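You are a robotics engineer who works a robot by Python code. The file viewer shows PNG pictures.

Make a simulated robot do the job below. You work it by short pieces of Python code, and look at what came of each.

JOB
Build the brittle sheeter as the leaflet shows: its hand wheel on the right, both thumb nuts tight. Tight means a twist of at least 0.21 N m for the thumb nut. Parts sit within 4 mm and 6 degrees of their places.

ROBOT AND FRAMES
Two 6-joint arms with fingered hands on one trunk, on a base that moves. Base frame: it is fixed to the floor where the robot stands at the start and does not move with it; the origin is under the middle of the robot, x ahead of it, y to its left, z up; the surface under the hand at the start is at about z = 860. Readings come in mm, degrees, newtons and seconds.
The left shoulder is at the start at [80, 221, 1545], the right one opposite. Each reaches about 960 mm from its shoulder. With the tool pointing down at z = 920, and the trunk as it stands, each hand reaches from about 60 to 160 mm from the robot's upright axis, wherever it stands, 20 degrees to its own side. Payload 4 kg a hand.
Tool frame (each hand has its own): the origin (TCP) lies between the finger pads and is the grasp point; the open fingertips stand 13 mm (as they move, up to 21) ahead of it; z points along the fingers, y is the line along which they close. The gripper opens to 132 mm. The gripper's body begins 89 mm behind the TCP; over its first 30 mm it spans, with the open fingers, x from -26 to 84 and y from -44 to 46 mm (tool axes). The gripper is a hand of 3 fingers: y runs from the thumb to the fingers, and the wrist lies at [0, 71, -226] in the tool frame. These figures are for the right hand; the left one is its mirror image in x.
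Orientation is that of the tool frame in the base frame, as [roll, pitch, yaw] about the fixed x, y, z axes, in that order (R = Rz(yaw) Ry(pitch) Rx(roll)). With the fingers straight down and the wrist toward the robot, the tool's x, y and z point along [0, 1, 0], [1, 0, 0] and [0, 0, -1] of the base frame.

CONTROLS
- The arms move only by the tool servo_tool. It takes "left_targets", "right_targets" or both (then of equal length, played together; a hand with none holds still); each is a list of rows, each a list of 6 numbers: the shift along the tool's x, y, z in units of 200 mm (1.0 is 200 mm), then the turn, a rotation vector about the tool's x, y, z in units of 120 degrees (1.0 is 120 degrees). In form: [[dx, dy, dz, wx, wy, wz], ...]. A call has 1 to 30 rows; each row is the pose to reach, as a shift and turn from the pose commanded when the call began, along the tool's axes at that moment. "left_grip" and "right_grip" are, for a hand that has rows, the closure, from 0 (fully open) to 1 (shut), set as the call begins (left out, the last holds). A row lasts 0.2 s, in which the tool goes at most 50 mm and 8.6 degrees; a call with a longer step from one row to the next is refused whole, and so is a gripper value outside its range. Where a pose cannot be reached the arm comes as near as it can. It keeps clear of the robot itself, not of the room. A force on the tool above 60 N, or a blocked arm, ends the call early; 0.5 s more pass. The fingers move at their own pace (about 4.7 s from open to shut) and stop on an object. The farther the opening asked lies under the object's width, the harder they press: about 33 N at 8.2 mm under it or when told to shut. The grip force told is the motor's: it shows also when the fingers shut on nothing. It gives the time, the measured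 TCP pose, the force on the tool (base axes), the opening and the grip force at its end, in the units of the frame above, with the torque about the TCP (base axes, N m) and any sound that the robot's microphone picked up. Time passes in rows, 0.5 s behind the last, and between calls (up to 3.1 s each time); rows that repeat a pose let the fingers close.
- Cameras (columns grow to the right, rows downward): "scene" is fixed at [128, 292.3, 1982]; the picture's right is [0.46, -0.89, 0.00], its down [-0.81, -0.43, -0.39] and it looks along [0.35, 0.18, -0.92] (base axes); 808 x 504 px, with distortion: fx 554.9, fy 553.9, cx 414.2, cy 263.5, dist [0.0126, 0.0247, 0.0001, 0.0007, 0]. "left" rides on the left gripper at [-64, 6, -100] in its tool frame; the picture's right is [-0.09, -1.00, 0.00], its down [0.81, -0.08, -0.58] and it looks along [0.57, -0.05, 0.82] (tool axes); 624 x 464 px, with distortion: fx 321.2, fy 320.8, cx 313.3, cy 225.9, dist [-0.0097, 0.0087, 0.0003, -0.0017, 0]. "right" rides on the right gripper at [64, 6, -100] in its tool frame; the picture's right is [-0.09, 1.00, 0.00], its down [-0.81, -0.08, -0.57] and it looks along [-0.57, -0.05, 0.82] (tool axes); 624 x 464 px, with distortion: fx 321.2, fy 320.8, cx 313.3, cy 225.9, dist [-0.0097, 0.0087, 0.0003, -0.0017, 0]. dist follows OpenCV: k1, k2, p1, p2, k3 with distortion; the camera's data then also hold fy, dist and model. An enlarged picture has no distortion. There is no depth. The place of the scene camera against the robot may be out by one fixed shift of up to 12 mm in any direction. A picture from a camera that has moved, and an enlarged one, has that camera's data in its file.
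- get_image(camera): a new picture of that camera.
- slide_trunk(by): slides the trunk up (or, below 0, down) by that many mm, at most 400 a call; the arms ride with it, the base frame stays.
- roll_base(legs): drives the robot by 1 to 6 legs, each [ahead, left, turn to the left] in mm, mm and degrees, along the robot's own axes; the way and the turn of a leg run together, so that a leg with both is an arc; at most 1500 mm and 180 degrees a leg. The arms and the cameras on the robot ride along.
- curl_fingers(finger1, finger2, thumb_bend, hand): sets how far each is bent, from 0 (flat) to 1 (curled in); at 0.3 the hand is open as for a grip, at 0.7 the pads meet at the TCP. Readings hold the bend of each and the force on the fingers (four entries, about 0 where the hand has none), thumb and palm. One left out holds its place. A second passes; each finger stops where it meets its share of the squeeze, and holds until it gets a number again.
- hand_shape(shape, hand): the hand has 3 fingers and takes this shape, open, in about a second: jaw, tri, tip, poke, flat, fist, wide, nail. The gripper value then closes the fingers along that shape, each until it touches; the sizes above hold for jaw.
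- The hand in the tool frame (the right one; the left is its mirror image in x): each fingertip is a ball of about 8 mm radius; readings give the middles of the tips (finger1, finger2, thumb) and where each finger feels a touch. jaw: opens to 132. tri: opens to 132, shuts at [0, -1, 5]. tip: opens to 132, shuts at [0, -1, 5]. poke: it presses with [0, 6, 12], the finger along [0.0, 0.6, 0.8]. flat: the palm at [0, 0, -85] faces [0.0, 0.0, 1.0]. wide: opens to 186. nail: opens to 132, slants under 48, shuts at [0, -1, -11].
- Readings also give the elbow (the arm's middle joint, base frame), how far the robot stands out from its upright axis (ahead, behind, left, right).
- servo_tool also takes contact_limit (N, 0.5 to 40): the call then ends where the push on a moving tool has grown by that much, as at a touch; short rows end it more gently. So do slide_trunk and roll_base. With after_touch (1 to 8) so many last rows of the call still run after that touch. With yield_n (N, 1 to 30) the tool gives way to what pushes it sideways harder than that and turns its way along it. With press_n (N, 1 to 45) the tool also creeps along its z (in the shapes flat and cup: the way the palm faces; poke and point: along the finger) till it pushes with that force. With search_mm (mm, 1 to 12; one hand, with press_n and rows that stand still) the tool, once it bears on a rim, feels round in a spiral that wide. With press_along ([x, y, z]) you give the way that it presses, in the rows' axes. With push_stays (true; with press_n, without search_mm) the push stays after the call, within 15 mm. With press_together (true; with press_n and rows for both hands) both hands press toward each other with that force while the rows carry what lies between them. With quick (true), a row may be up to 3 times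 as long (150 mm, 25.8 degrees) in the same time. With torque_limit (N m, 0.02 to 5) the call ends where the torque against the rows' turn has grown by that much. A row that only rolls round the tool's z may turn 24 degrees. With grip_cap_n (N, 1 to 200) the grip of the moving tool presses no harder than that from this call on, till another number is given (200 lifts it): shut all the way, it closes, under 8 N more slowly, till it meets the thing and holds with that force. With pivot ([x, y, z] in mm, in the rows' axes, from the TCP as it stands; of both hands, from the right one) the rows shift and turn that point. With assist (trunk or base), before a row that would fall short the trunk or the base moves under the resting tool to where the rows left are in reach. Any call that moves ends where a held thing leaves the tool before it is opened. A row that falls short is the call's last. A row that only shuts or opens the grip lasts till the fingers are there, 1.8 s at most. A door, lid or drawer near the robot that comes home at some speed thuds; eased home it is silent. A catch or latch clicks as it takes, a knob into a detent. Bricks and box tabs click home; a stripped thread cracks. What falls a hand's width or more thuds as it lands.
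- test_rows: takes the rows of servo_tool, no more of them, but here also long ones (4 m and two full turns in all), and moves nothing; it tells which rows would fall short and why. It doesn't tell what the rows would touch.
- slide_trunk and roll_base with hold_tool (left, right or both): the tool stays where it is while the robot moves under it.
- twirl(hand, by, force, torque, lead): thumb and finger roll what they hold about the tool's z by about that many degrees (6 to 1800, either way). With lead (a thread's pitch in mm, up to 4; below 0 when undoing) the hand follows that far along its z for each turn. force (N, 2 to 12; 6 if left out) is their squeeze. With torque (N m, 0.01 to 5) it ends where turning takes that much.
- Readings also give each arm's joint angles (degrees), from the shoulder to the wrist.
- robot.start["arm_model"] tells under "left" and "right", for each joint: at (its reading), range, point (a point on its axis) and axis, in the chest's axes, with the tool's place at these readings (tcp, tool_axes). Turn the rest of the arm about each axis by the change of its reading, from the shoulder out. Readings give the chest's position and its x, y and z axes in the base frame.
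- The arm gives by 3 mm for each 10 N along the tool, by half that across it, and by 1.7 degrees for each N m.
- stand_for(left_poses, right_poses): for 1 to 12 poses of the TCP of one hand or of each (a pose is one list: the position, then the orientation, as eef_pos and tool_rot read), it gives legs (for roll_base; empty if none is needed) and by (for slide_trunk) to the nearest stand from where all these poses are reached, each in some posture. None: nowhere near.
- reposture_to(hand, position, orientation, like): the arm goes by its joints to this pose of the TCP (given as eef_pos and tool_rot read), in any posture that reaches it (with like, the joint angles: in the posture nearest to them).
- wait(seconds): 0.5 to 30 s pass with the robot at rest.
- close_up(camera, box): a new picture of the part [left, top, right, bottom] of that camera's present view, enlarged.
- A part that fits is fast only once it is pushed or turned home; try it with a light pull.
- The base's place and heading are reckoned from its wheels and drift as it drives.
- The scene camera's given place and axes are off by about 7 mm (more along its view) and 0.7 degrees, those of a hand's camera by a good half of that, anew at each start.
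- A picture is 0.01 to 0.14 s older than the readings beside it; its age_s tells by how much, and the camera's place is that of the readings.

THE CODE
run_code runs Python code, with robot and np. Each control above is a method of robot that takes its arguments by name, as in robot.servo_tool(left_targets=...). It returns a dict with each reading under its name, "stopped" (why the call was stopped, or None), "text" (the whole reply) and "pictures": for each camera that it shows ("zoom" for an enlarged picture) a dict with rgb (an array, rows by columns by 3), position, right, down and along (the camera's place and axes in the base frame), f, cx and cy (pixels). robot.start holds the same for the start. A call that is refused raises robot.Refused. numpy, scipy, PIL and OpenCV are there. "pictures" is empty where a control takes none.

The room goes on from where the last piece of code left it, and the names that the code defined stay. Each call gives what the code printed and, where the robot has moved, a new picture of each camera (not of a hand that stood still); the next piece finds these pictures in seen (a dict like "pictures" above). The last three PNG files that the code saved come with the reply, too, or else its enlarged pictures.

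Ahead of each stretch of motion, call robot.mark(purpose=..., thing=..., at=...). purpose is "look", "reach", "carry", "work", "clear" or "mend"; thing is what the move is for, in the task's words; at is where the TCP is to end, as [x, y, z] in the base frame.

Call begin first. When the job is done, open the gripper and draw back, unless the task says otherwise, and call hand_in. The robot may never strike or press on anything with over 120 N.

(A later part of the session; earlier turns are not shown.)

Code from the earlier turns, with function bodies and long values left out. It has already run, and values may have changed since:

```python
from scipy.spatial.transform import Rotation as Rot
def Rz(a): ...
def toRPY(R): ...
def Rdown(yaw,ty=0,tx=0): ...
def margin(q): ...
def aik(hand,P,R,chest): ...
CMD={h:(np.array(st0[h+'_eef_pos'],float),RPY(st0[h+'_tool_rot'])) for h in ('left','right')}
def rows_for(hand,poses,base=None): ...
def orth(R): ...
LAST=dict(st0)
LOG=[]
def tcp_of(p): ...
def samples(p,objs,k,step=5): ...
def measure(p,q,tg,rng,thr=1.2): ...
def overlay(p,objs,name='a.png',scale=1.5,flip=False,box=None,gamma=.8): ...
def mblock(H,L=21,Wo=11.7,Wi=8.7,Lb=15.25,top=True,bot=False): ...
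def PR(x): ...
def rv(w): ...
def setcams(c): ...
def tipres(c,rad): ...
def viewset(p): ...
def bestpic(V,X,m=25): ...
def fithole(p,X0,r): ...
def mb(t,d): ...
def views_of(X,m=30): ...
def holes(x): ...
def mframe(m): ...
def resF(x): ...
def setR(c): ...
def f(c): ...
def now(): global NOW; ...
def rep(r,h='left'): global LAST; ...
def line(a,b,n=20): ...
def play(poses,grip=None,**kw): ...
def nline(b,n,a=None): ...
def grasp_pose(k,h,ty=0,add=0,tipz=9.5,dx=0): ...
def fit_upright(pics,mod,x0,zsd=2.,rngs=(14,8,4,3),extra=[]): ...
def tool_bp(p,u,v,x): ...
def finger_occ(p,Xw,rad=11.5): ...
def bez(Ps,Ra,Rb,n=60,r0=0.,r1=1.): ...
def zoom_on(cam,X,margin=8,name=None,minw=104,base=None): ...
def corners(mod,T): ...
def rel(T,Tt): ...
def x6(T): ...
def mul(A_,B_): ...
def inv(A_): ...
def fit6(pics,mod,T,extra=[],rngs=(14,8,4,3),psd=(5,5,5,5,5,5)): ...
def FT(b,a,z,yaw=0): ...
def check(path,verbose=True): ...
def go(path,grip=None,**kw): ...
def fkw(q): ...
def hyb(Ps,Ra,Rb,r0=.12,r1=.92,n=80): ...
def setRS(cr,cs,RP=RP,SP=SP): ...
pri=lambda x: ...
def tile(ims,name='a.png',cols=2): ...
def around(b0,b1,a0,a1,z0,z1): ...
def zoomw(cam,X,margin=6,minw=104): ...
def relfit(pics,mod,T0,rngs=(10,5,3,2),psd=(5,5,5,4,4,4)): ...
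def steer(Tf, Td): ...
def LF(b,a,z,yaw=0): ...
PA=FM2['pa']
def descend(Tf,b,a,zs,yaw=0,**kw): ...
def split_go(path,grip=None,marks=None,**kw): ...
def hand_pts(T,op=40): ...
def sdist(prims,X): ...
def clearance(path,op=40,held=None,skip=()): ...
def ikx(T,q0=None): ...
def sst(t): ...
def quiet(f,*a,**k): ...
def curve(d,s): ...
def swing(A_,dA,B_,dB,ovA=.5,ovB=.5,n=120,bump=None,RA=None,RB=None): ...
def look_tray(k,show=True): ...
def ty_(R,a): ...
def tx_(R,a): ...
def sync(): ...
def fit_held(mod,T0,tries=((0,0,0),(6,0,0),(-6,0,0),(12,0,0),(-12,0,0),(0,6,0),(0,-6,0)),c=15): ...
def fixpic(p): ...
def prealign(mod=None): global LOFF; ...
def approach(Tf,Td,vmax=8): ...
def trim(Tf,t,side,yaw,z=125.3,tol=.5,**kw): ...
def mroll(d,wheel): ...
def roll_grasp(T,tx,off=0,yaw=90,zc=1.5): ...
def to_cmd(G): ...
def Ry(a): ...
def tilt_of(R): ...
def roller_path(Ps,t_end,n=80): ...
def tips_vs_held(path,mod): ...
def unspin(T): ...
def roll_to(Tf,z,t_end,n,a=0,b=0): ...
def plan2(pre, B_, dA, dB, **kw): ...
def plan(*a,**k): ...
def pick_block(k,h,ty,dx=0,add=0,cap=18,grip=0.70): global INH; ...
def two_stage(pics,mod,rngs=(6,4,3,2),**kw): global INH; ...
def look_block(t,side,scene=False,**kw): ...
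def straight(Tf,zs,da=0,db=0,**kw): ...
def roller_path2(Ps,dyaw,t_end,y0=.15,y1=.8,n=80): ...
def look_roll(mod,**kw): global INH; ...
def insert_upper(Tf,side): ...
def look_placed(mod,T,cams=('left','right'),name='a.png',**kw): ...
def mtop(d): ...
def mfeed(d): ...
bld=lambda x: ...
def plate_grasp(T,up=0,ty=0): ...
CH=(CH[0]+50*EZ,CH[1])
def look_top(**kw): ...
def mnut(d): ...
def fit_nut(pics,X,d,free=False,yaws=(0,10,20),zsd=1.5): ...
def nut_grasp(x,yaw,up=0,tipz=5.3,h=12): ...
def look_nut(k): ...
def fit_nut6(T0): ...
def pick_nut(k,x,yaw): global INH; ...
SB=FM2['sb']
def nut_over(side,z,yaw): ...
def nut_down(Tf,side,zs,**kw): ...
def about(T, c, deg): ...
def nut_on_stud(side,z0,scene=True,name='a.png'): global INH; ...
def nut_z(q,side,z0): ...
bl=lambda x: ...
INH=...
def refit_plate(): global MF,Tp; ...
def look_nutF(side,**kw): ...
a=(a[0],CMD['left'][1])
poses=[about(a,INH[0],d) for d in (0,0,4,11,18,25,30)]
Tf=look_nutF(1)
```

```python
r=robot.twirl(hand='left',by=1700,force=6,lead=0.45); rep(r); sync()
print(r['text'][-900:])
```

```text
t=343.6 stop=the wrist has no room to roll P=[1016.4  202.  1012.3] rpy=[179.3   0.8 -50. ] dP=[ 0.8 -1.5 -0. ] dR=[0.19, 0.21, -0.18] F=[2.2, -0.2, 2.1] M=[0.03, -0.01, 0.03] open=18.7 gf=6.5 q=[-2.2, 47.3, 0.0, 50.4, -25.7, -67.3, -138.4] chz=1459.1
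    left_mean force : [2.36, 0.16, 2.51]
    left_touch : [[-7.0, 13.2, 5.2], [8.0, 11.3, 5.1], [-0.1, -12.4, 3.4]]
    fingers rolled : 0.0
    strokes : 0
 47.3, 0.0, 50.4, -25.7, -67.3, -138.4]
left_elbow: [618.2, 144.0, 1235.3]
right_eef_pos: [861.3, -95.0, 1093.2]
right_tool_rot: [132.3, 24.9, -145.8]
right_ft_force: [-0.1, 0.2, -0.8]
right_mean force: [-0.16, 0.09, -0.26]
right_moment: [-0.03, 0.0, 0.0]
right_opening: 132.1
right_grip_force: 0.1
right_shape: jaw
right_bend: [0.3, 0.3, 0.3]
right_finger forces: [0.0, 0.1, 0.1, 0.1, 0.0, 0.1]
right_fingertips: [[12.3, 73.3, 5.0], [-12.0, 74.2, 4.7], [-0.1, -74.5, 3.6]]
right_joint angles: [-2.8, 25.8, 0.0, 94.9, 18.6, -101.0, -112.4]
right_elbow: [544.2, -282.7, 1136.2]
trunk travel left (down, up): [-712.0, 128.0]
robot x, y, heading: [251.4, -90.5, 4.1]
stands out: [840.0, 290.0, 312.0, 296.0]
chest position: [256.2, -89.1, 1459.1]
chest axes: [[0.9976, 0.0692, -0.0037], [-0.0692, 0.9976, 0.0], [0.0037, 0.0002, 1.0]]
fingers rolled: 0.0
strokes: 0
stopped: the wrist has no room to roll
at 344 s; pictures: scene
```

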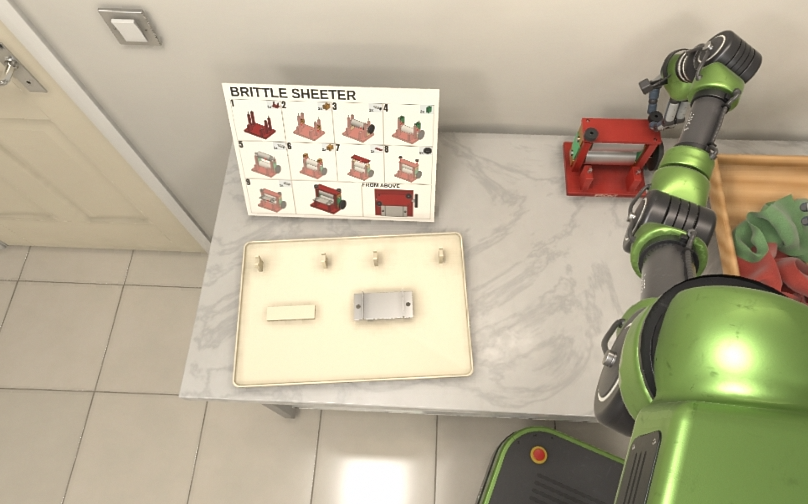

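```python
for L in LOG[-22:]:
    print(L['clock'],L['left_eef_pos'],L['left_tool_rot'],L['left_joint angles'],L.get('stopped'),L['left_opening'],L['left_grip_force'],L['left_ft_force'],L['left_moment'],L.get('fingers rolled'),L.get('strokes'))
a=CMD['left']
for sg in (1,-1):
    poses=[about(a,INH[0],sg*d) for d in range(5,125,5)]
    print(sg,robot.test_rows(left_targets=rows_for('left',poses))['text'][:700])
```

```text
207.6 [331.2, 700.5, 877.7] [179.5, -0.1, 119.5] [78.9, 39.0, 0.0, 42.9, -31.9, -105.4, -55.4] None 52.0 28.2 [-0.2, -0.4, 0.2] [-0.01, 0.0, 0.02] None None
214.5 [960.1, 265.3, 1026.9] [178.1, -0.4, -65.2] [6.0, 36.9, 0.0, 71.9, -9.2, -71.7, -165.0] None 52.0 27.8 [0.6, 0.2, -1.1] [0.0, 0.02, -0.02] None None
215.6 [962.8, 265.1, 1014.4] [178.4, -0.8, -65.2] [6.1, 36.5, 0.0, 70.4, -9.1, -69.3, -164.6] None 52.0 28.1 [0.2, -0.5, -2.8] [0.02, 0.0, 0.01] None None
216.0 [961.2, 263.5, 1014.1] [178.4, -0.8, -65.2] [6.0, 36.3, 0.0, 70.7, -9.1, -69.4, -164.6] None 52.1 27.7 [-0.3, -0.1, -1.7] [0.02, 0.05, -0.02] None None
219.0 [959.8, 264.9, 994.4] [178.5, -0.9, -65.2] [6.0, 35.6, 0.0, 68.3, -9.3, -66.3, -164.1] None 52.1 28.5 [-1.2, -0.4, 1.0] [0.0, -0.01, 0.01] None None
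219.9 [961.6, 264.3, 990.7] [178.4, -0.9, -65.1] [6.0, 35.6, 0.0, 68.0, -9.3, -66.1, -164.0] None 130.4 0.0 [0.6, 0.0, 0.0] [0.01, -0.02, 0.0] None None
224.4 [373.4, 504.4, 901.8] [-179.8, 0.3, 23.4] [70.1, -9.9, 0.0, 113.8, -25.6, -72.6, -139.7] None 40.0 0.0 [1.2, 0.1, 0.1] [-0.02, 0.0, 0.03] None None
225.8 [374.7, 510.3, 880.6] [-179.7, -0.1, 24.1] [70.3, -9.8, 0.0, 109.9, -26.1, -69.0, -137.6] None 40.0 0.1 [-0.4, -0.2, -0.1] [0.05, 0.01, 0.0] None None
227.9 [374.7, 510.3, 880.4] [-179.7, -0.1, 24.1] [70.3, -9.8, 0.0, 109.9, -26.1, -69.0, -137.5] None 18.5 8.6 [-0.5, -0.3, 0.4] [0.0, 0.0, 0.04] None None
232.2 [917.2, 308.8, 1032.1] [-179.9, 0.2, -10.2] [5.9, 37.6, 0.0, 71.3, -37.2, -92.1, -117.2] None 18.5 9.3 [-0.2, 0.3, 0.0] [0.0, 0.0, -0.04] None None
234.3 [917.2, 311.3, 1018.1] [178.1, 0.4, -10.3] [6.7, 37.9, 0.0, 68.5, -35.2, -90.8, -116.5] None 18.4 9.6 [-0.4, -0.1, 0.1] [0.02, -0.01, -0.01] None None
236.3 [918.3, 308.8, 1013.1] [178.0, 0.4, -40.3] [8.5, 33.4, 0.0, 75.5, -22.6, -78.1, -144.3] None 19.2 10.1 [-0.6, -2.3, 2.9] [-0.01, -0.01, 0.04] None None
276.0 [917.0, 307.2, 1010.6] [178.2, 0.5, -39.5] [8.1, 32.9, 0.0, 76.0, -23.4, -78.3, -143.3] None 26.1 0.1 [-0.1, -0.6, 0.4] [0.01, -0.03, 0.01] 360.0 6
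323.4 [915.3, 308.6, 1009.6] [178.2, 2.6, -27.8] [6.8, 35.3, 0.0, 71.8, -30.5, -83.4, -132.4] the twist at the wrist rose to the torque asked for 47.2 0.0 [0.6, 0.3, -0.2] [-0.01, -0.01, 0.0] 246.0 6
327.9 [298.1, 610.9, 903.0] [179.8, 0.2, 34.4] [83.0, 5.5, 0.0, 97.5, -24.3, -71.1, -141.4] None 47.3 0.0 [-0.8, 0.3, -0.8] [-0.01, 0.01, 0.03] 246.0 6
329.4 [299.3, 614.1, 881.5] [179.9, -0.2, 33.7] [83.2, 5.6, 0.0, 93.7, -24.3, -67.2, -140.3] None 47.3 0.2 [0.5, -0.1, -1.1] [-0.03, 0.01, -0.01] 246.0 6
332.1 [299.5, 615.4, 878.7] [179.9, -0.2, 33.7] [83.3, 5.5, 0.0, 93.5, -24.3, -66.9, -140.2] None 17.2 9.3 [-0.2, 0.1, 0.4] [-0.01, 0.03, 0.0] 246.0 6
338.2 [1013.7, 206.8, 1034.4] [179.7, 0.2, -19.9] [-3.6, 54.3, 0.0, 40.7, -37.4, -81.0, -108.9] None 18.2 10.2 [-0.5, -0.6, -0.1] [-0.02, 0.01, -0.03] 246.0 6
339.2 [1015.6, 205.8, 1023.5] [178.0, 0.0, -19.9] [-3.3, 55.6, 0.0, 36.6, -36.1, -79.2, -107.7] None 18.7 10.5 [0.2, -0.6, -0.3] [0.02, 0.0, 0.01] 246.0 6
340.4 [1016.0, 202.7, 1015.9] [179.4, 0.9, -19.9] [-3.9, 56.2, 0.0, 34.0, -38.0, -78.1, -106.1] None 18.7 9.9 [-0.4, 0.4, -0.5] [0.02, -0.01, 0.0] 246.0 6
342.4 [1015.5, 202.0, 1012.5] [179.4, 0.6, -49.7] [-2.2, 47.3, 0.0, 50.4, -25.7, -67.3, -138.2] None 17.1 10.5 [1.2, -1.0, 2.4] [0.0, 0.0, 0.04] 246.0 6
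343.6 [1015.4, 202.0, 1012.2] [179.4, 0.7, -50.0] [-2.2, 47.3, 0.0, 50.4, -25.7, -67.3, -138.4] the wrist has no room to roll 18.7 6.5 [2.2, -0.2, 2.1] [0.03, -0.01, 0.03] 0.0 0
1 left hand would fall short: row 7, 8, 9, 10, 11, 12, 13, 14, 15, 16, 17, 18, 19, 20, 21, 22, 23, 24 (row 7: joint 6 at its end (1 is at the shoulder); short by 2.0 mm and 6.0 degrees; the last pose is in reach with the trunk moved by -50.0 mm; with assist the robot looks for a place from which the rows are in reach)
left fingertips at the last pose, as now bent (base frame): [[1023.0, 221.0, 1007.0], [1000.0, 215.0, 1006.0], [1017.0, 184.0, 1007.0]]
-1 left hand would fall short: row 9, 10, 11, 12, 13, 14, 15, 16, 17, 18, 19, 20, 21, 22, 23, 24 (row 9: the arm is stretched; short by 2.0 mm and 5.0 degrees; no clear posture reaches the last pose from here; with assist the robot looks for a place from which the rows are in reach)
left fingertips at the last pose, as now bent (base frame): [[1026.0, 185.0, 1007.0], [1033.0, 208.0, 1006.0], [996.0, 208.0, 1007.0]]
at 344 s; pictures: scene
```

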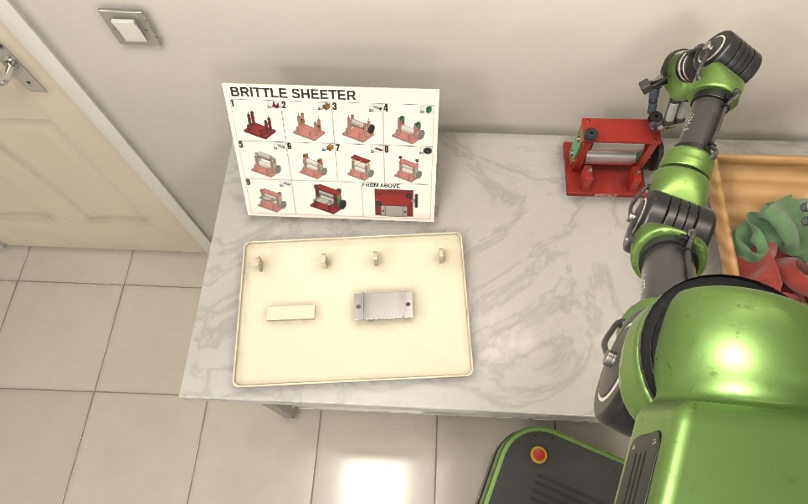

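```python
for dz in (0,-40,-70,-100,-130,-160):
    ch=(CH[0]+[0,0,dz],CH[1]); out=[]
    for side in (1,-1):
        ys=[y for y in range(-150,90,2) if margin(aik('left',FT(side*SB,side*PA,152)[0],Rdown(y),ch))>3]
        out.append((min(ys),max(ys),len(ys)*2))
    qf=aik('left',np.array([425,542,885.]),Rdown(29.6),ch); qp=aik('left',FT(-59.6,0,80)[0],Rdown(24.6),ch)
    print(dz,out,np.round(qf),np.round(qp) if qp is not None else None)
    print('    ',[np.round(aik('left',FT(SB,PA,152)[0],Rdown(y),ch)).tolist() for y in out[0][:2]])
```

```text
0 [(-150, -18, 116), (-150, 40, 174)] [  63.   -1.    0.  102.  -32.  -77. -127.] [  -1.   44.    0.   45.  -38. -103.  -72.]
     [[7.0, 58.0, 0.0, 30.0, 39.0, -76.0, 103.0], [-4.0, 58.0, 0.0, 29.0, -39.0, -76.0, -102.0]]
-40 [(-150, -8, 126), (-150, 28, 158)] [  63.   -0.    0.  108.  -31.  -82. -130.] [  -1.   43.    0.   53.  -39. -108.  -77.]
     [[7.0, 56.0, 0.0, 39.0, 38.0, -82.0, 108.0], [-4.0, 62.0, 0.0, 29.0, -40.0, -85.0, -96.0]]
-70 [(-150, -2, 130), (-150, 20, 150)] [  63.    1.    0.  112.  -31.  -87. -133.] [  -1.   43.    0.   57.  -40. -112.  -80.]
     [[7.0, 57.0, 0.0, 44.0, 38.0, -86.0, 111.0], [-4.0, 64.0, 0.0, 28.0, -40.0, -91.0, -93.0]]
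-100 [(-150, 2, 132), (-150, 14, 144)] [  63.    3.    0.  115.  -31.  -91. -136.] [  -1.   44.    0.   61.  -41. -115.  -83.]
     [[7.0, 58.0, 0.0, 47.0, 37.0, -89.0, 114.0], [-4.0, 66.0, 0.0, 29.0, -40.0, -96.0, -92.0]]
-130 [(-150, 6, 136), (-150, 10, 136)] [  63.    5.    0.  118.  -31.  -95. -138.] [  -1.   45.    0.   64.  -43. -118.  -86.]
     [[7.0, 59.0, 0.0, 49.0, 37.0, -92.0, 116.0], [-4.0, 69.0, 0.0, 29.0, -40.0, -100.0, -90.0]]
-160 [(-150, 8, 138), (-150, 4, 130)] [  63.    7.    0.  121.  -31. -100. -141.] [  -1.   46.    0.   67.  -44. -121.  -89.]
     [[7.0, 61.0, 0.0, 51.0, 38.0, -95.0, 118.0], [-4.0, 71.0, 0.0, 29.0, -41.0, -103.0, -91.0]]
at 344 s; pictures: none, as the robot has not moved
```

```python
a=CMD['left']
cN=a[0]+a[1]@INH[0]+np.array([0.35,0,0.6])   # relieve the light push
Rl=Rdown(-50); ds=(7,14,21,26)
poses=[]
for k,d in enumerate(ds):
    s=(k+1)/len(ds); R=Rot.from_rotvec(s*Rot.from_matrix(Rl@a[1].T).as_rotvec()).as_matrix()@a[1]; R=Rz(-d)@R
    poses.append((cN-R@INH[0],R))
print(check(poses))
play(poses);
a=CMD['left']
print(robot.test_rows(left_targets=rows_for('left',[about(a,INH[0],-d) for d in range(5,75,5)]))['text'][:300])
r=robot.twirl(hand='left',by=1020,force=6,lead=0.45); rep(r); sync()
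```

```text
4 rows; margin 2.8 at 3 [   0.6   45.1    0.    54.4   -7.   -60.2 -169.2] | every row is in reach
True
t=345.0 stop=None P=[1014.9  202.4 1012.8] rpy=[180.   -0.1 -76. ] dP=[-1.7  0.5 -0.1] dR=[-0.12, -0.01, 0.04] F=[2.9, -0.6, 1.1] M=[-0.01, 0.02, -0.01] open=18.2 gf=9.8 q=[0.5, 43.4, 0.0, 57.6, -6.9, -61.3, -169.2] chz=1459.1
    left_touch : [[-6.5, 12.4, 4.7], [7.9, 10.7, 4.9], [0.1, -12.0, 3.6]]
every row is in reach
left fingertips at the last pose, as now bent (base frame): [[1001.0, 187.0, 1007.0], [1025.0, 186.0, 1007.0], [1016.0, 220.0, 1008.0]]
t=346.2 stop=the arm has no room for the strokes P=[1014.8  202.5 1013. ] rpy=[180.   -0.2 -76. ] dP=[-1.8  0.7  0. ] dR=[-0.16, -0.04, -0.0] F=[3.3, -0.8, 1.7] M=[-0.01, 0.0, 0.04] open=18.3 gf=5.7 q=[0.5, 43.4, 0.0, 57.6, -6.8, -61.3, -169.3] chz=1459.1
    left_mean force : [3.31, -1.24, 1.18]
    left_touch : [[-6.7, 13.2, 5.7], [8.6, 11.0, 4.4], [-0.2, -11.4, 4.5]]
    fingers rolled : 0.0
    strokes : 0
at 346 s; pictures: scene, left
```

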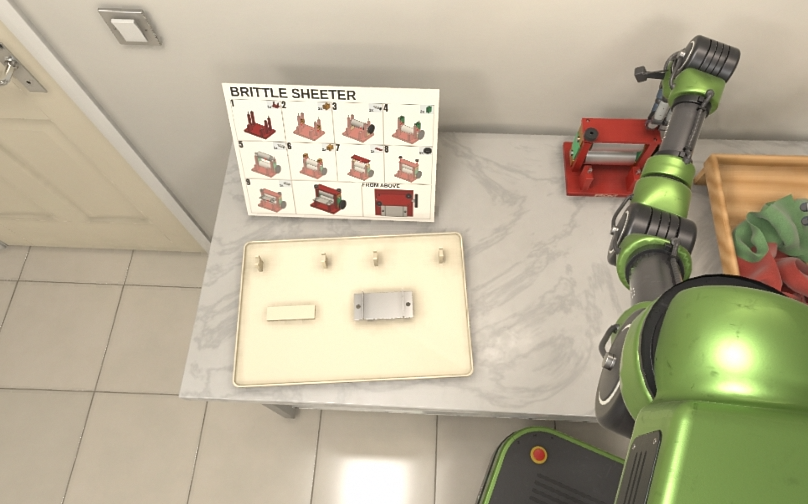

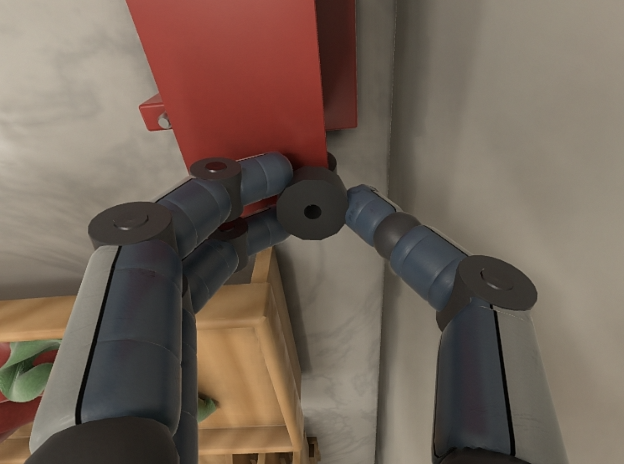

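```python
ST=dict(c=cN.copy(),y0=-16,y1=-76,e1=np.array([.8,-.3,0]),e0=np.zeros(3),n=0,tot=56.)
NC=np.array([0,1.2,15.])
def spose(y):
    s=(y-ST['y0'])/(ST['y1']-ST['y0']); R=Rdown(y); return ST['c']+ST['e0']*(1-s)+ST['e1']*s-R@NC,R
def sweep(ya,yb,step=8.3):
    n=max(2,int(np.ceil(abs(yb-ya)/step+.7))); w=np.ones(n); w[0]=w[-1]=.65; s=np.cumsum(w)/w.sum(); return [spose(ya+(yb-ya)*k) for k in s]
def brief(tag): print(tag,LAST['clock'],LAST.get('stopped'),np.round(LAST['left_eef_pos'],1).tolist(),LAST['left_tool_rot'],'F',LAST['left_ft_force'],'M',LAST['left_moment'],'op',LAST['left_opening'],'gf',LAST['left_grip_force'],[l for l in LAST['text'].split('\n') if 'sound' in l or 'heard' in l])
def back(g=.765):
    y=toRPY(CMD['left'][1])[2]; r=quiet(play,[CMD['left']]*2+sweep(y,ST['y0']),g); brief('back'); return r
def turn(cap=10,tl=.13):
    r=quiet(play,[CMD['left']]*2+sweep(ST['y0'],ST['y1']),1.,grip_cap_n=cap,torque_limit=tl); brief('turn'); ST['n']+=1; ST['tot']+=ST['y0']-LAST['left_tool_rot'][2]; return r
p0=robot.close_up(camera='left',box=[262,155,362,255])['pictures']['zoom']['rgb']
back()
p1=robot.close_up(camera='left',box=[262,155,362,255])['pictures']['zoom']['rgb']
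pr=zoomw('right',around(SB-14,SB+14,PA-14,PA+14,128,152))['rgb']
turn()
p2=robot.close_up(camera='left',box=[262,155,362,255])['pictures']['zoom']['rgb']
from PIL import Image
def strip(ims,name='a.png',h=420,gamma=.7):
    L=[np.array(Image.fromarray((255*(np.asarray(i)/255.)**gamma).astype(np.uint8)).resize((int(np.asarray(i).shape[1]*h/np.asarray(i).shape[0]),h))) for i in ims]; Image.fromarray(np.hstack(L)).save(name)
strip([p0,p1,p2,pr])
```

```text
back 350.1 None [1016.8, 202.3, 1013.2] [180.0, 0.1, -16.1] F [0.5, -0.1, 0.6] M [-0.04, 0.0, 0.0] op 31.1 gf 0.1 []
turn 353.5 None [1016.4, 198.5, 1012.0] [179.8, 0.0, -75.8] F [-1.3, -3.2, -0.4] M [-0.02, 0.0, 0.04] op 18.4 gf 9.9 []
at 353 s; pictures: scene
```

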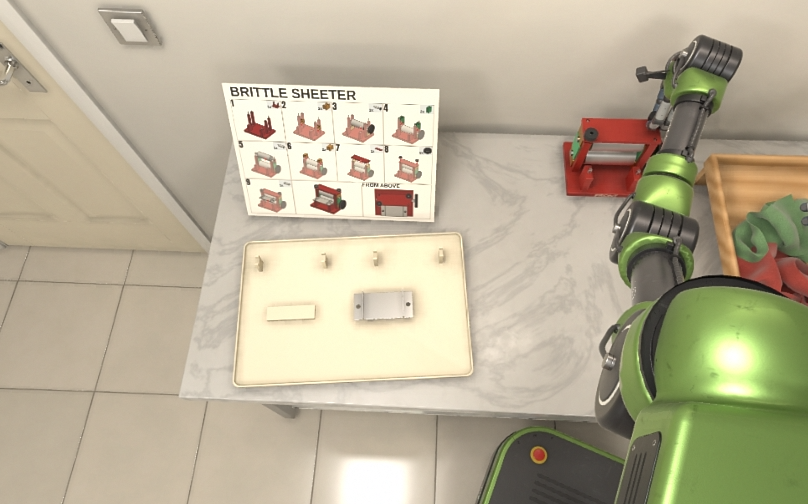

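```python
import os; print(os.getcwd(), os.path.getmtime('a.png'))
strip([p0,p1,p2,pr],'s1.png')
```

```text
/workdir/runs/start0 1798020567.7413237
at 353 s; pictures: none, as the robot has not moved
```

```python
def strip(ims,name='a.png',h=370,gamma=.7,cols=4):
    L=[np.array(Image.fromarray((255*(np.asarray(i)/255.)**gamma).astype(np.uint8)).resize((int(np.asarray(i).shape[1]*h/np.asarray(i).shape[0]),h))) for i in ims]; tile(L,name,cols)
strip([p0,p1,p2,pr],'s2.png',h=460,cols=2)
```

```text
at 353 s; pictures: s2.png
```

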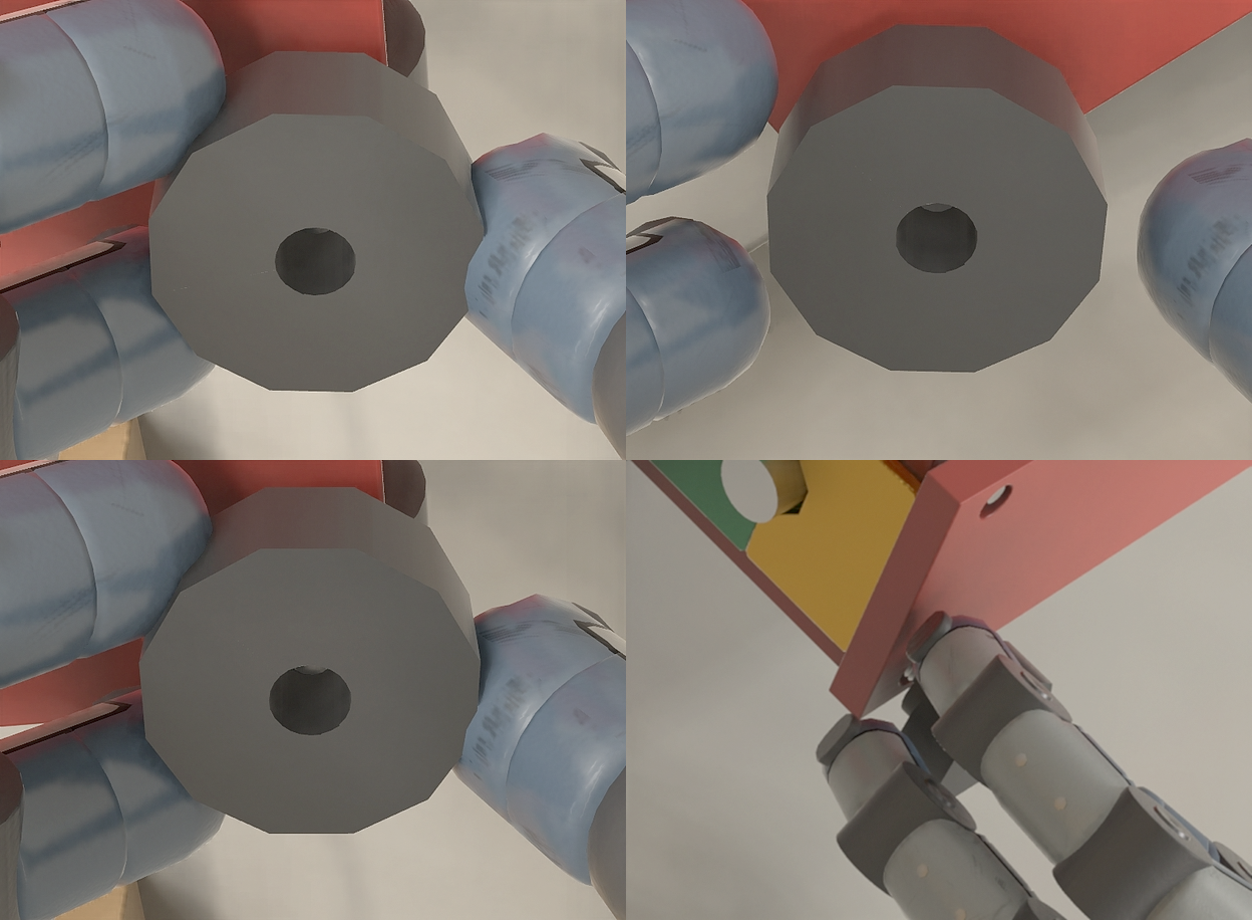

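```python
import cv2
BOX=[262,155,362,255]
def hole_px(rgb):
    g=cv2.GaussianBlur(np.asarray(rgb).astype(np.float32).mean(2),(0,0),2); h,w=g.shape; k=w/100
    t=np.zeros((int(30*k)|1,int(30*k)|1),np.float32); c=t.shape[0]//2; cv2.ellipse(t,(c,c),(int(8.7*k),int(7.4*k)),0,0,360,-1,-1)
    m=cv2.matchTemplate(np.log(g+5),t,cv2.TM_CCOEFF_NORMED); _,s,_,(u,v)=cv2.minMaxLoc(m); return np.array([BOX[0]+(u+c+.5)/k-.5,BOX[1]+(v+c+.5)/k-.5]),s
Rc_=np.array([[-0.09,-1,0],[0.81,-0.08,-0.58],[0.57,-0.05,0.82]]); Rc_=orth(Rc_.T).T; Pc_=np.array([-64,6,-100.])
def px2tool(px,z): d=Rc_.T@np.array([(px[0]-313.3)/321.2,(px[1]-225.9)/320.8,1]); return Pc_+d*(z-Pc_[2])/d[2]
REF=px2tool((310.7,210.7),0)-np.array([-0.1,1.3,0]); print(REF)
for p in (p0,p1,p2):
    px,s=hole_px(p); print(px,s,px2tool(px,0.3)-REF)
print(LAST['left_touch'],LAST['left_fingertips'],LAST['left_finger forces'],CMD['left'][0],ST['c'])
Tf=look_nutF(1); print(INH[0])
```

```text
[-0.4  0.  -0. ]
[310.8 197.8] 0.6760516166687012 [-5.4  1.7  0.3]
[309.3 192.6] 0.7011951208114624 [-7.5  2.4  0.3]
[310.5 194.5] 0.6847937703132629 [-6.7  2.   0.3]
[[-9.7, 12.2, 4.7], [7.3, 11.0, 5.4], [-2.0, -12.0, 4.4]] [[-12.2, 17.6, 4.8], [12.5, 14.6, 5.2], [0.3, -17.5, 4.8]] [6.6, 4.7, 0.0, 0.1, 8.4, 0.0] [1018.2  201.6 1013. ] [1016.2  201.6  998. ]
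prealign [ 2.4 -0.7  0.4  0.2  0.  -0.1]
fit n=1548 med=0.32 inl=0.88
cam offs [0.21, -0.3, 0.18, 0.13, 0.11, -0.04] [0.0, 0.0, -0.0] [-0.0, 0.0, 0.1, -0.0, -0.0, -0.0]
part in frame (b,-a,z,yaw,roll,pitch) [22.5, -71.43, 137.39, -127.0, 6.17, -1.94] sd [0.11, 0.2, 0.13, 0.48, 0.38, 0.62]
nut off stud [0.25, -3.88, -7.91] over plate 3.29
[-0.  -0.3 14.6]
at 353 s; pictures: a.png
```

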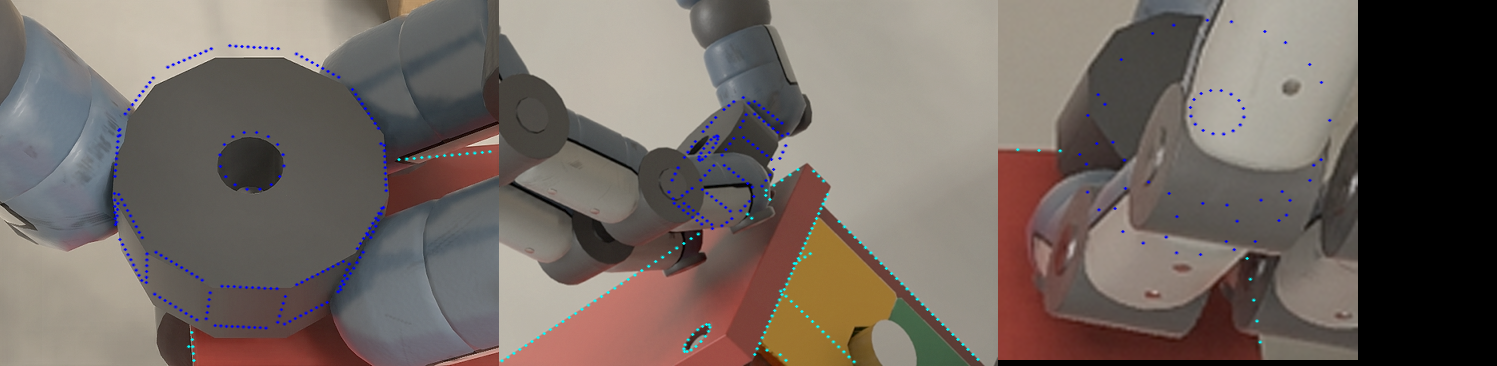

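```python
def hole_px(rgb):
    g=cv2.GaussianBlur(np.asarray(rgb).astype(np.float32).mean(2),(0,0),2); h,w=g.shape; k=h/100
    t=np.zeros((int(30*k)|1,int(30*k)|1),np.float32); c=t.shape[0]//2; cv2.ellipse(t,(c,c),(int(8.7*k),int(7.4*k)),0,0,360,-1,-1)
    m=cv2.matchTemplate(np.log(g+5),t,cv2.TM_CCOEFF_NORMED); _,s,_,(u,v)=cv2.minMaxLoc(m); return np.array([312+(u+c+.5-w/2)/k-.5,205+(v+c+.5-h/2)/k-.5]),s
print(p0.shape)
for p in (p0,p1,p2):
    px,s=hole_px(p); print(px,s,px2tool(px,0.3)-REF)
INH=(NC.copy(),INH[1])
print(NOW['position'],tcp_of(NOW)[0],now()[0],CMD['left'][0])
for L in LOG[-4:]: print(L['left_eef_pos'],L['left_joint angles'])
```

```text
(458, 624, 3)
[311.8 211.4] 0.9652410745620728 [0.3 0.8 0.3]
[311.2 206.4] 0.9614020586013794 [-1.8  1.3  0.3]
[310.7 206.8] 0.9587986469268799 [-1.6  1.4  0.3]
[ 996.9  261.  1112.1] [1018.1  200.2 1012.3] [1018.1  200.2 1012.3] [1018.2  201.6 1013. ]
[1015.6, 201.5, 1013.2] [0.5, 43.4, 0.0, 57.6, -6.9, -61.3, -169.2]
[1015.5, 201.6, 1013.3] [0.5, 43.4, 0.0, 57.6, -6.8, -61.3, -169.3]
[1016.8, 202.3, 1013.2] [-4.1, 58.0, 0.0, 29.6, -39.2, -78.0, -100.6]
[1016.4, 198.5, 1012.0] [0.2, 44.0, 0.0, 56.3, -7.2, -61.0, -168.9]
at 353 s; pictures: none, as the robot has not moved
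```

```python
ST.update(ztop=1012.4,zc0=1012.8,zmin=1011.0)
def centre(end):
    global PZ
    PZ=robot.close_up(camera='left',box=BOX)['pictures']['zoom']['rgb']; px,s=hole_px(PZ)
    zt=(LAST['left_eef_pos'][2]+CMD['left'][0][2])/2-ST['ztop']+ST['tot']/360
    d=(px2tool(px,zt)-REF)[:2]-NC[:2]
    if s>.8 and np.abs(d).max()<5: ST[end]=ST[end]+.45*CMD['left'][1]@np.r_[d,0]
    return np.round(d,1).tolist(),round(s,2)
def strokes(n,cap=10,tl=.13):
    for i in range(n):
        ST['c'][2]=max(ST['zmin'],ST['zc0']-.55*ST['tot']/360)-15
        r=quiet(back); a=centre('e0'); F0=LAST['left_ft_force']
        if r['stopped'] or np.abs(F0).max()>3.5: brief('back'); return
        r=quiet(turn,cap,tl); b=centre('e1') if not r['stopped'] else None
        print(ST['n'],round(ST['tot']),LAST['clock'],a,b,'F',LAST['left_ft_force'],'M',LAST['left_moment'],'z',LAST['left_eef_pos'][2],'op',LAST['left_opening'])
        if r['stopped'] or np.abs(LAST['left_ft_force']).max()>8 or LAST['left_moment'][2]>.13: brief('turn'); return
print(centre('e1')); ST['e0']+=.45*Rdown(-16)@[-1.8,.1,0]
strokes(9)
strip([PZ,zoomw('right',around(SB-14,SB+14,PA-14,PA+14,128,152))['rgb']],h=460,cols=2)
```

```text
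([-1.5, 0.2], 0.96)
2 176 360.4 ([-1.4, -0.5], 0.96) ([-0.4, 0.4], 0.95) F [-1.2, -2.9, -0.1] M [0.01, 0.01, 0.05] z 1012.9 op 19.7
3 236 367.1 ([-0.4, -0.0], 0.96) ([0.3, 0.6], 0.95) F [-3.0, -0.8, -0.7] M [-0.01, 0.06, 0.02] z 1011.3 op 19.1
4 295 373.9 ([0.5, -0.7], 0.96) ([0.2, -0.4], 0.94) F [-3.5, -3.6, -0.1] M [-0.01, 0.05, 0.05] z 1012.1 op 20.2
5 355 380.9 ([0.1, 0.1], 0.96) ([0.6, 0.5], 0.93) F [-2.5, -1.3, -0.6] M [0.02, 0.01, -0.02] z 1011.1 op 20.3
6 415 387.5 ([0.4, 0.3], 0.96) ([-0.1, 0.7], 0.9) F [-2.7, -0.3, 0.0] M [-0.03, 0.03, 0.06] z 1009.3 op 19.3
7 475 393.9 ([0.3, 0.1], 0.96) ([0.8, -0.2], 0.89) F [-1.4, -2.5, 0.6] M [0.0, 0.02, 0.02] z 1011.1 op 19.0
8 535 400.5 ([0.1, 0.2], 0.95) ([0.2, 0.5], 0.87) F [-1.0, -0.3, -0.6] M [0.0, 0.02, 0.01] z 1010.2 op 20.4
9 595 407.2 ([-0.1, -0.6], 0.94) ([-0.3, 0.0], 0.84) F [-2.7, -1.5, -0.2] M [-0.05, 0.06, 0.06] z 1008.8 op 20.1
10 654 413.8 ([-0.2, 0.0], 0.92) ([0.4, -0.0], 0.81) F [0.2, -1.6, -0.5] M [-0.02, 0.05, 0.04] z 1011.3 op 16.9
at 414 s; pictures: scene, a.png
```

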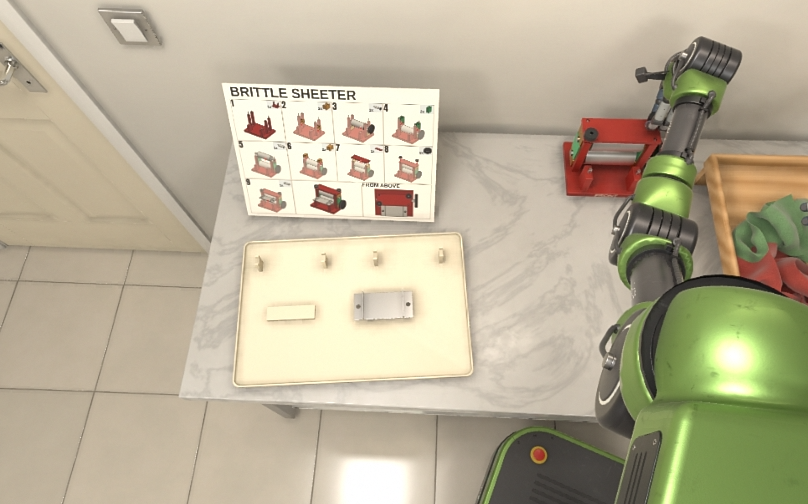

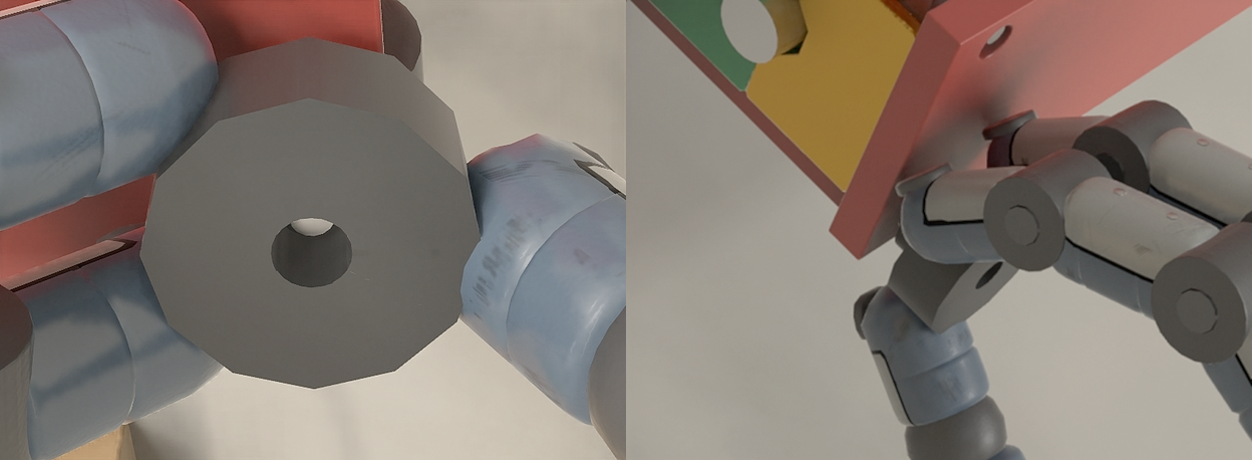

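```python
ST['zmin']=1012.0
PZa=PZ
strokes(14)
strip([PZa,PZ,zoomw('right',around(SB-14,SB+14,PA-14,PA+14,128,152))['rgb']],h=370,cols=3)
```

```text
11 714 420.8 ([-0.1, 0.9], 0.91) ([0.4, 0.5], 0.78) F [1.2, -1.3, -0.2] M [0.0, 0.03, 0.04] z 1010.2 op 18.7
12 774 428.1 ([0.0, -0.3], 0.87) ([0.8, 0.8], 0.74) F [-1.3, -0.9, 0.6] M [0.03, 0.02, 0.01] z 1010.7 op 17.7
13 834 435.2 ([-1.1, -0.1], 0.82) ([0.4, 0.3], 0.7) F [-1.0, -1.4, 0.4] M [0.01, 0.03, 0.03] z 1011.3 op 18.5
14 894 442.0 ([0.4, -0.1], 0.83) ([1.2, 0.6], 0.66) F [-2.5, 1.3, -0.2] M [0.04, 0.0, -0.01] z 1011.3 op 18.9
15 954 448.6 ([0.5, -0.4], 0.77) ([0.5, 0.2], 0.64) F [-0.9, -2.4, -0.2] M [0.01, 0.03, 0.03] z 1010.8 op 19.0
16 1014 455.3 ([0.2, -0.3], 0.73) ([1.1, 0.4], 0.61) F [-2.4, 0.2, 0.4] M [0.02, 0.04, 0.04] z 1010.5 op 17.6
17 1073 462.0 ([0.7, -0.4], 0.71) ([1.9, 0.7], 0.59) F [-3.3, 2.7, 0.8] M [0.01, 0.04, 0.01] z 1010.5 op 19.6
18 1133 468.9 ([-0.2, -0.0], 0.61) ([0.6, 0.0], 0.55) F [-1.1, -1.8, 0.4] M [-0.02, 0.04, 0.05] z 1009.6 op 18.2
19 1193 475.9 ([1.2, -0.3], 0.59) ([1.8, 0.5], 0.52) F [-2.1, 0.4, 0.1] M [0.04, 0.0, 0.02] z 1010.8 op 17.9
20 1253 483.2 ([-13.6, 8.3], 0.56) ([1.9, 0.4], 0.5) F [-1.5, 1.1, -0.5] M [0.03, 0.0, 0.0] z 1011.0 op 19.7
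21 1313 490.6 ([-14.1, 8.1], 0.58) ([1.2, 0.1], 0.48) F [-1.3, 0.3, 0.0] M [0.02, -0.01, 0.01] z 1009.8 op 17.7
22 1372 497.9 ([-13.6, 8.1], 0.58) ([3.3, 16.4], 0.48) F [0.0, -1.2, 0.6] M [-0.02, 0.02, 0.05] z 1009.4 op 18.1
23 1432 504.9 ([-14.3, 8.7], 0.51) ([-5.9, -10.1], 0.45) F [-1.3, -2.8, -0.3] M [-0.01, 0.03, 0.02] z 1011.1 op 17.7
24 1492 512.4 ([-15.8, -4.4], 0.58) ([-6.2, -10.5], 0.46) F [-2.0, 0.4, -0.6] M [0.0, 0.05, 0.04] z 1010.4 op 16.1
at 512 s; pictures: scene, a.png
```

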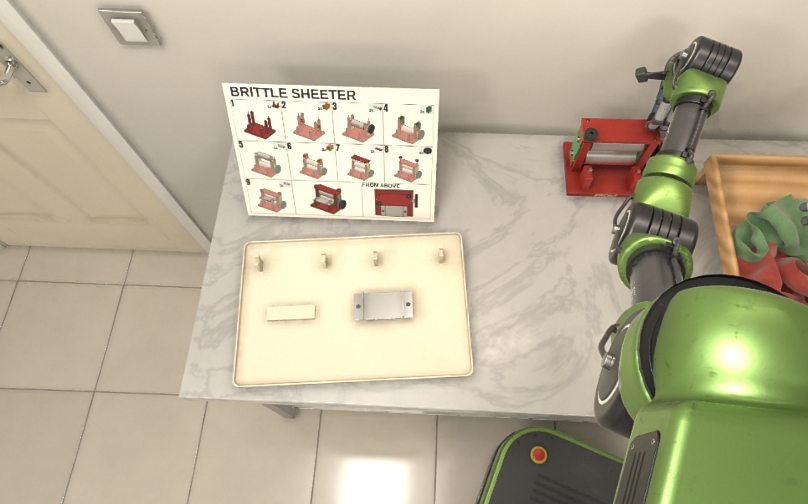

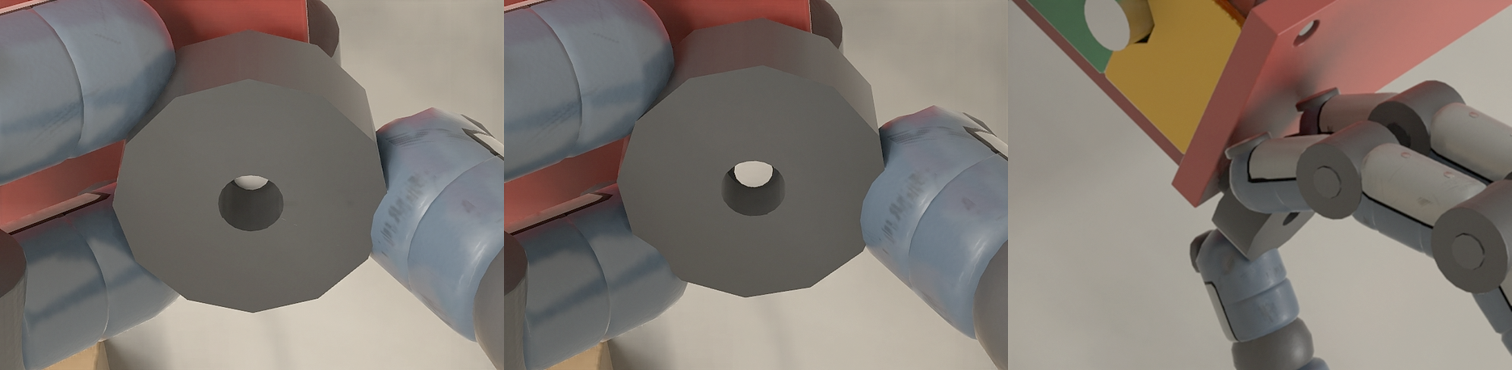

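```python
pa=zoomw('right',around(SB-10,SB+10,PA-10,PA+10,130,145),3)
ps=zoomw('scene',around(SB-16,SB+16,PA-16,PA+16,130,152),3)
strip([pa['rgb'][::-1,::-1],ps['rgb']],h=560,cols=2,gamma=.5)
```

```text
at 512 s; pictures: a.png
```

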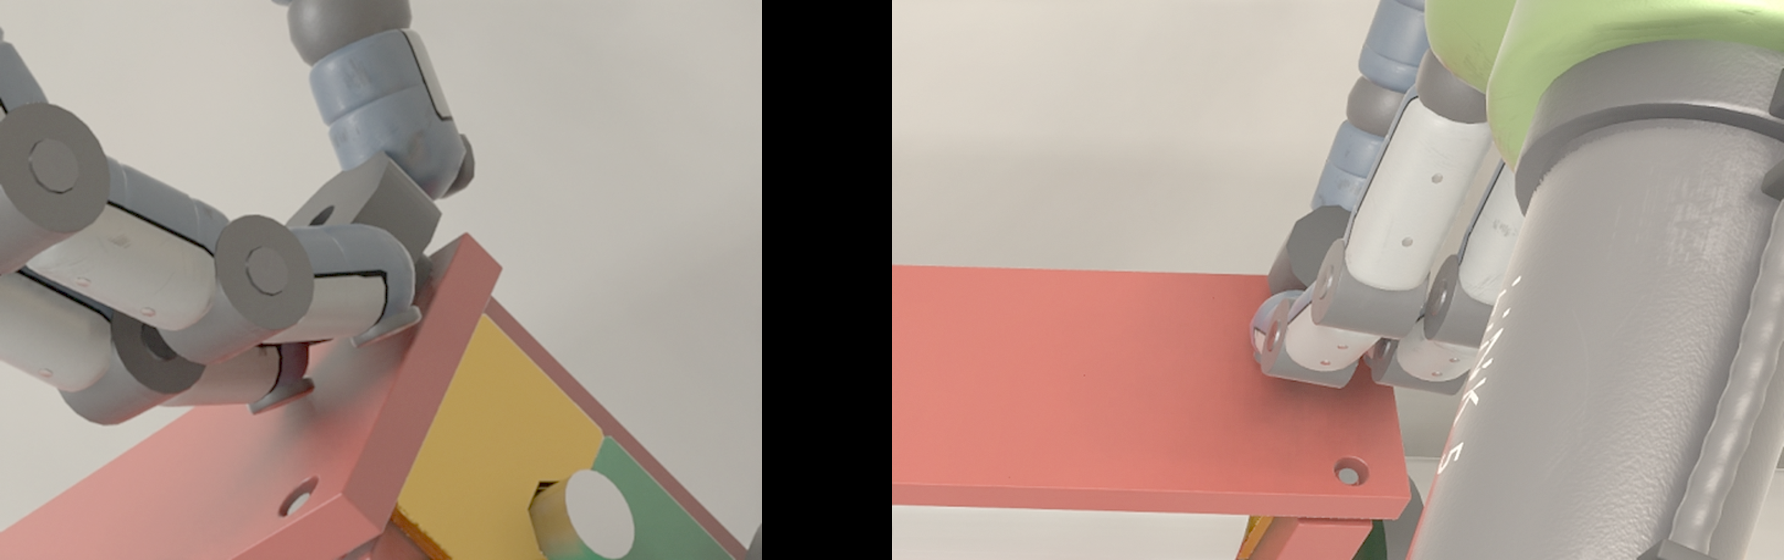

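```python
def stud_area(rgb):
    g=np.asarray(rgb).astype(np.float32).mean(2)[170:300,250:380]; base=np.median(g); m=(g>(base+np.percentile(g,99))/2).astype(np.uint8)
    n,lab,st,ce=cv2.connectedComponentsWithStats(m); i=1+np.argmax(st[1:,4]); return int(st[i,4]),int(st[i,3])
print(stud_area(PZa),stud_area(PZ))
ims=[]
def strokes2(n,cap=10,tl=.12,side=1):
    global PR_
    for i in range(n):
        r=quiet(back); a=centre('e0'); F0=LAST['left_ft_force']; s0=stud_area(PZ); A=PZ
        PR_=zoomw('right',around(side*SB-10,side*SB+10,side*PA-10,side*PA+10,130,145),3)['rgb'][::-1,::-1]
        if r['stopped'] or np.abs(F0).max()>3.5: brief('back'); return
        r=quiet(turn,cap,tl); centre('e1'); ims.append((A,PZ))
        print(ST['n'],round(ST['tot']),LAST['clock'],s0,stud_area(PZ),'F',LAST['left_ft_force'],'M',LAST['left_moment'],'z',LAST['left_eef_pos'][2],'op',LAST['left_opening'])
        if r['stopped'] or np.abs(LAST['left_ft_force']).max()>8 or LAST['left_moment'][2]>.1: brief('turn'); return
strokes2(3)
strip([ims[-1][0],ims[-1][1],PR_],h=370,cols=3,gamma=.5)
```

```text
(372, 16) (1199, 32)
25 1546 520.5 (1168, 32) (1241, 33) F [-0.4, -1.3, -0.2] M [-0.01, 0.02, 0.08] z 1010.6 op 19.5
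turn 520.5 stopped in row 10 (left hand): the torque grew by the amount asked; the commanded pose is now the measured one [1015.3, 200.1, 1010.6] [179.9, 0.2, -70.3] F [-0.4, -1.3, -0.2] M [-0.01, 0.02, 0.08] op 19.5 gf 9.4 []
at 520 s; pictures: scene, left, a.png
```

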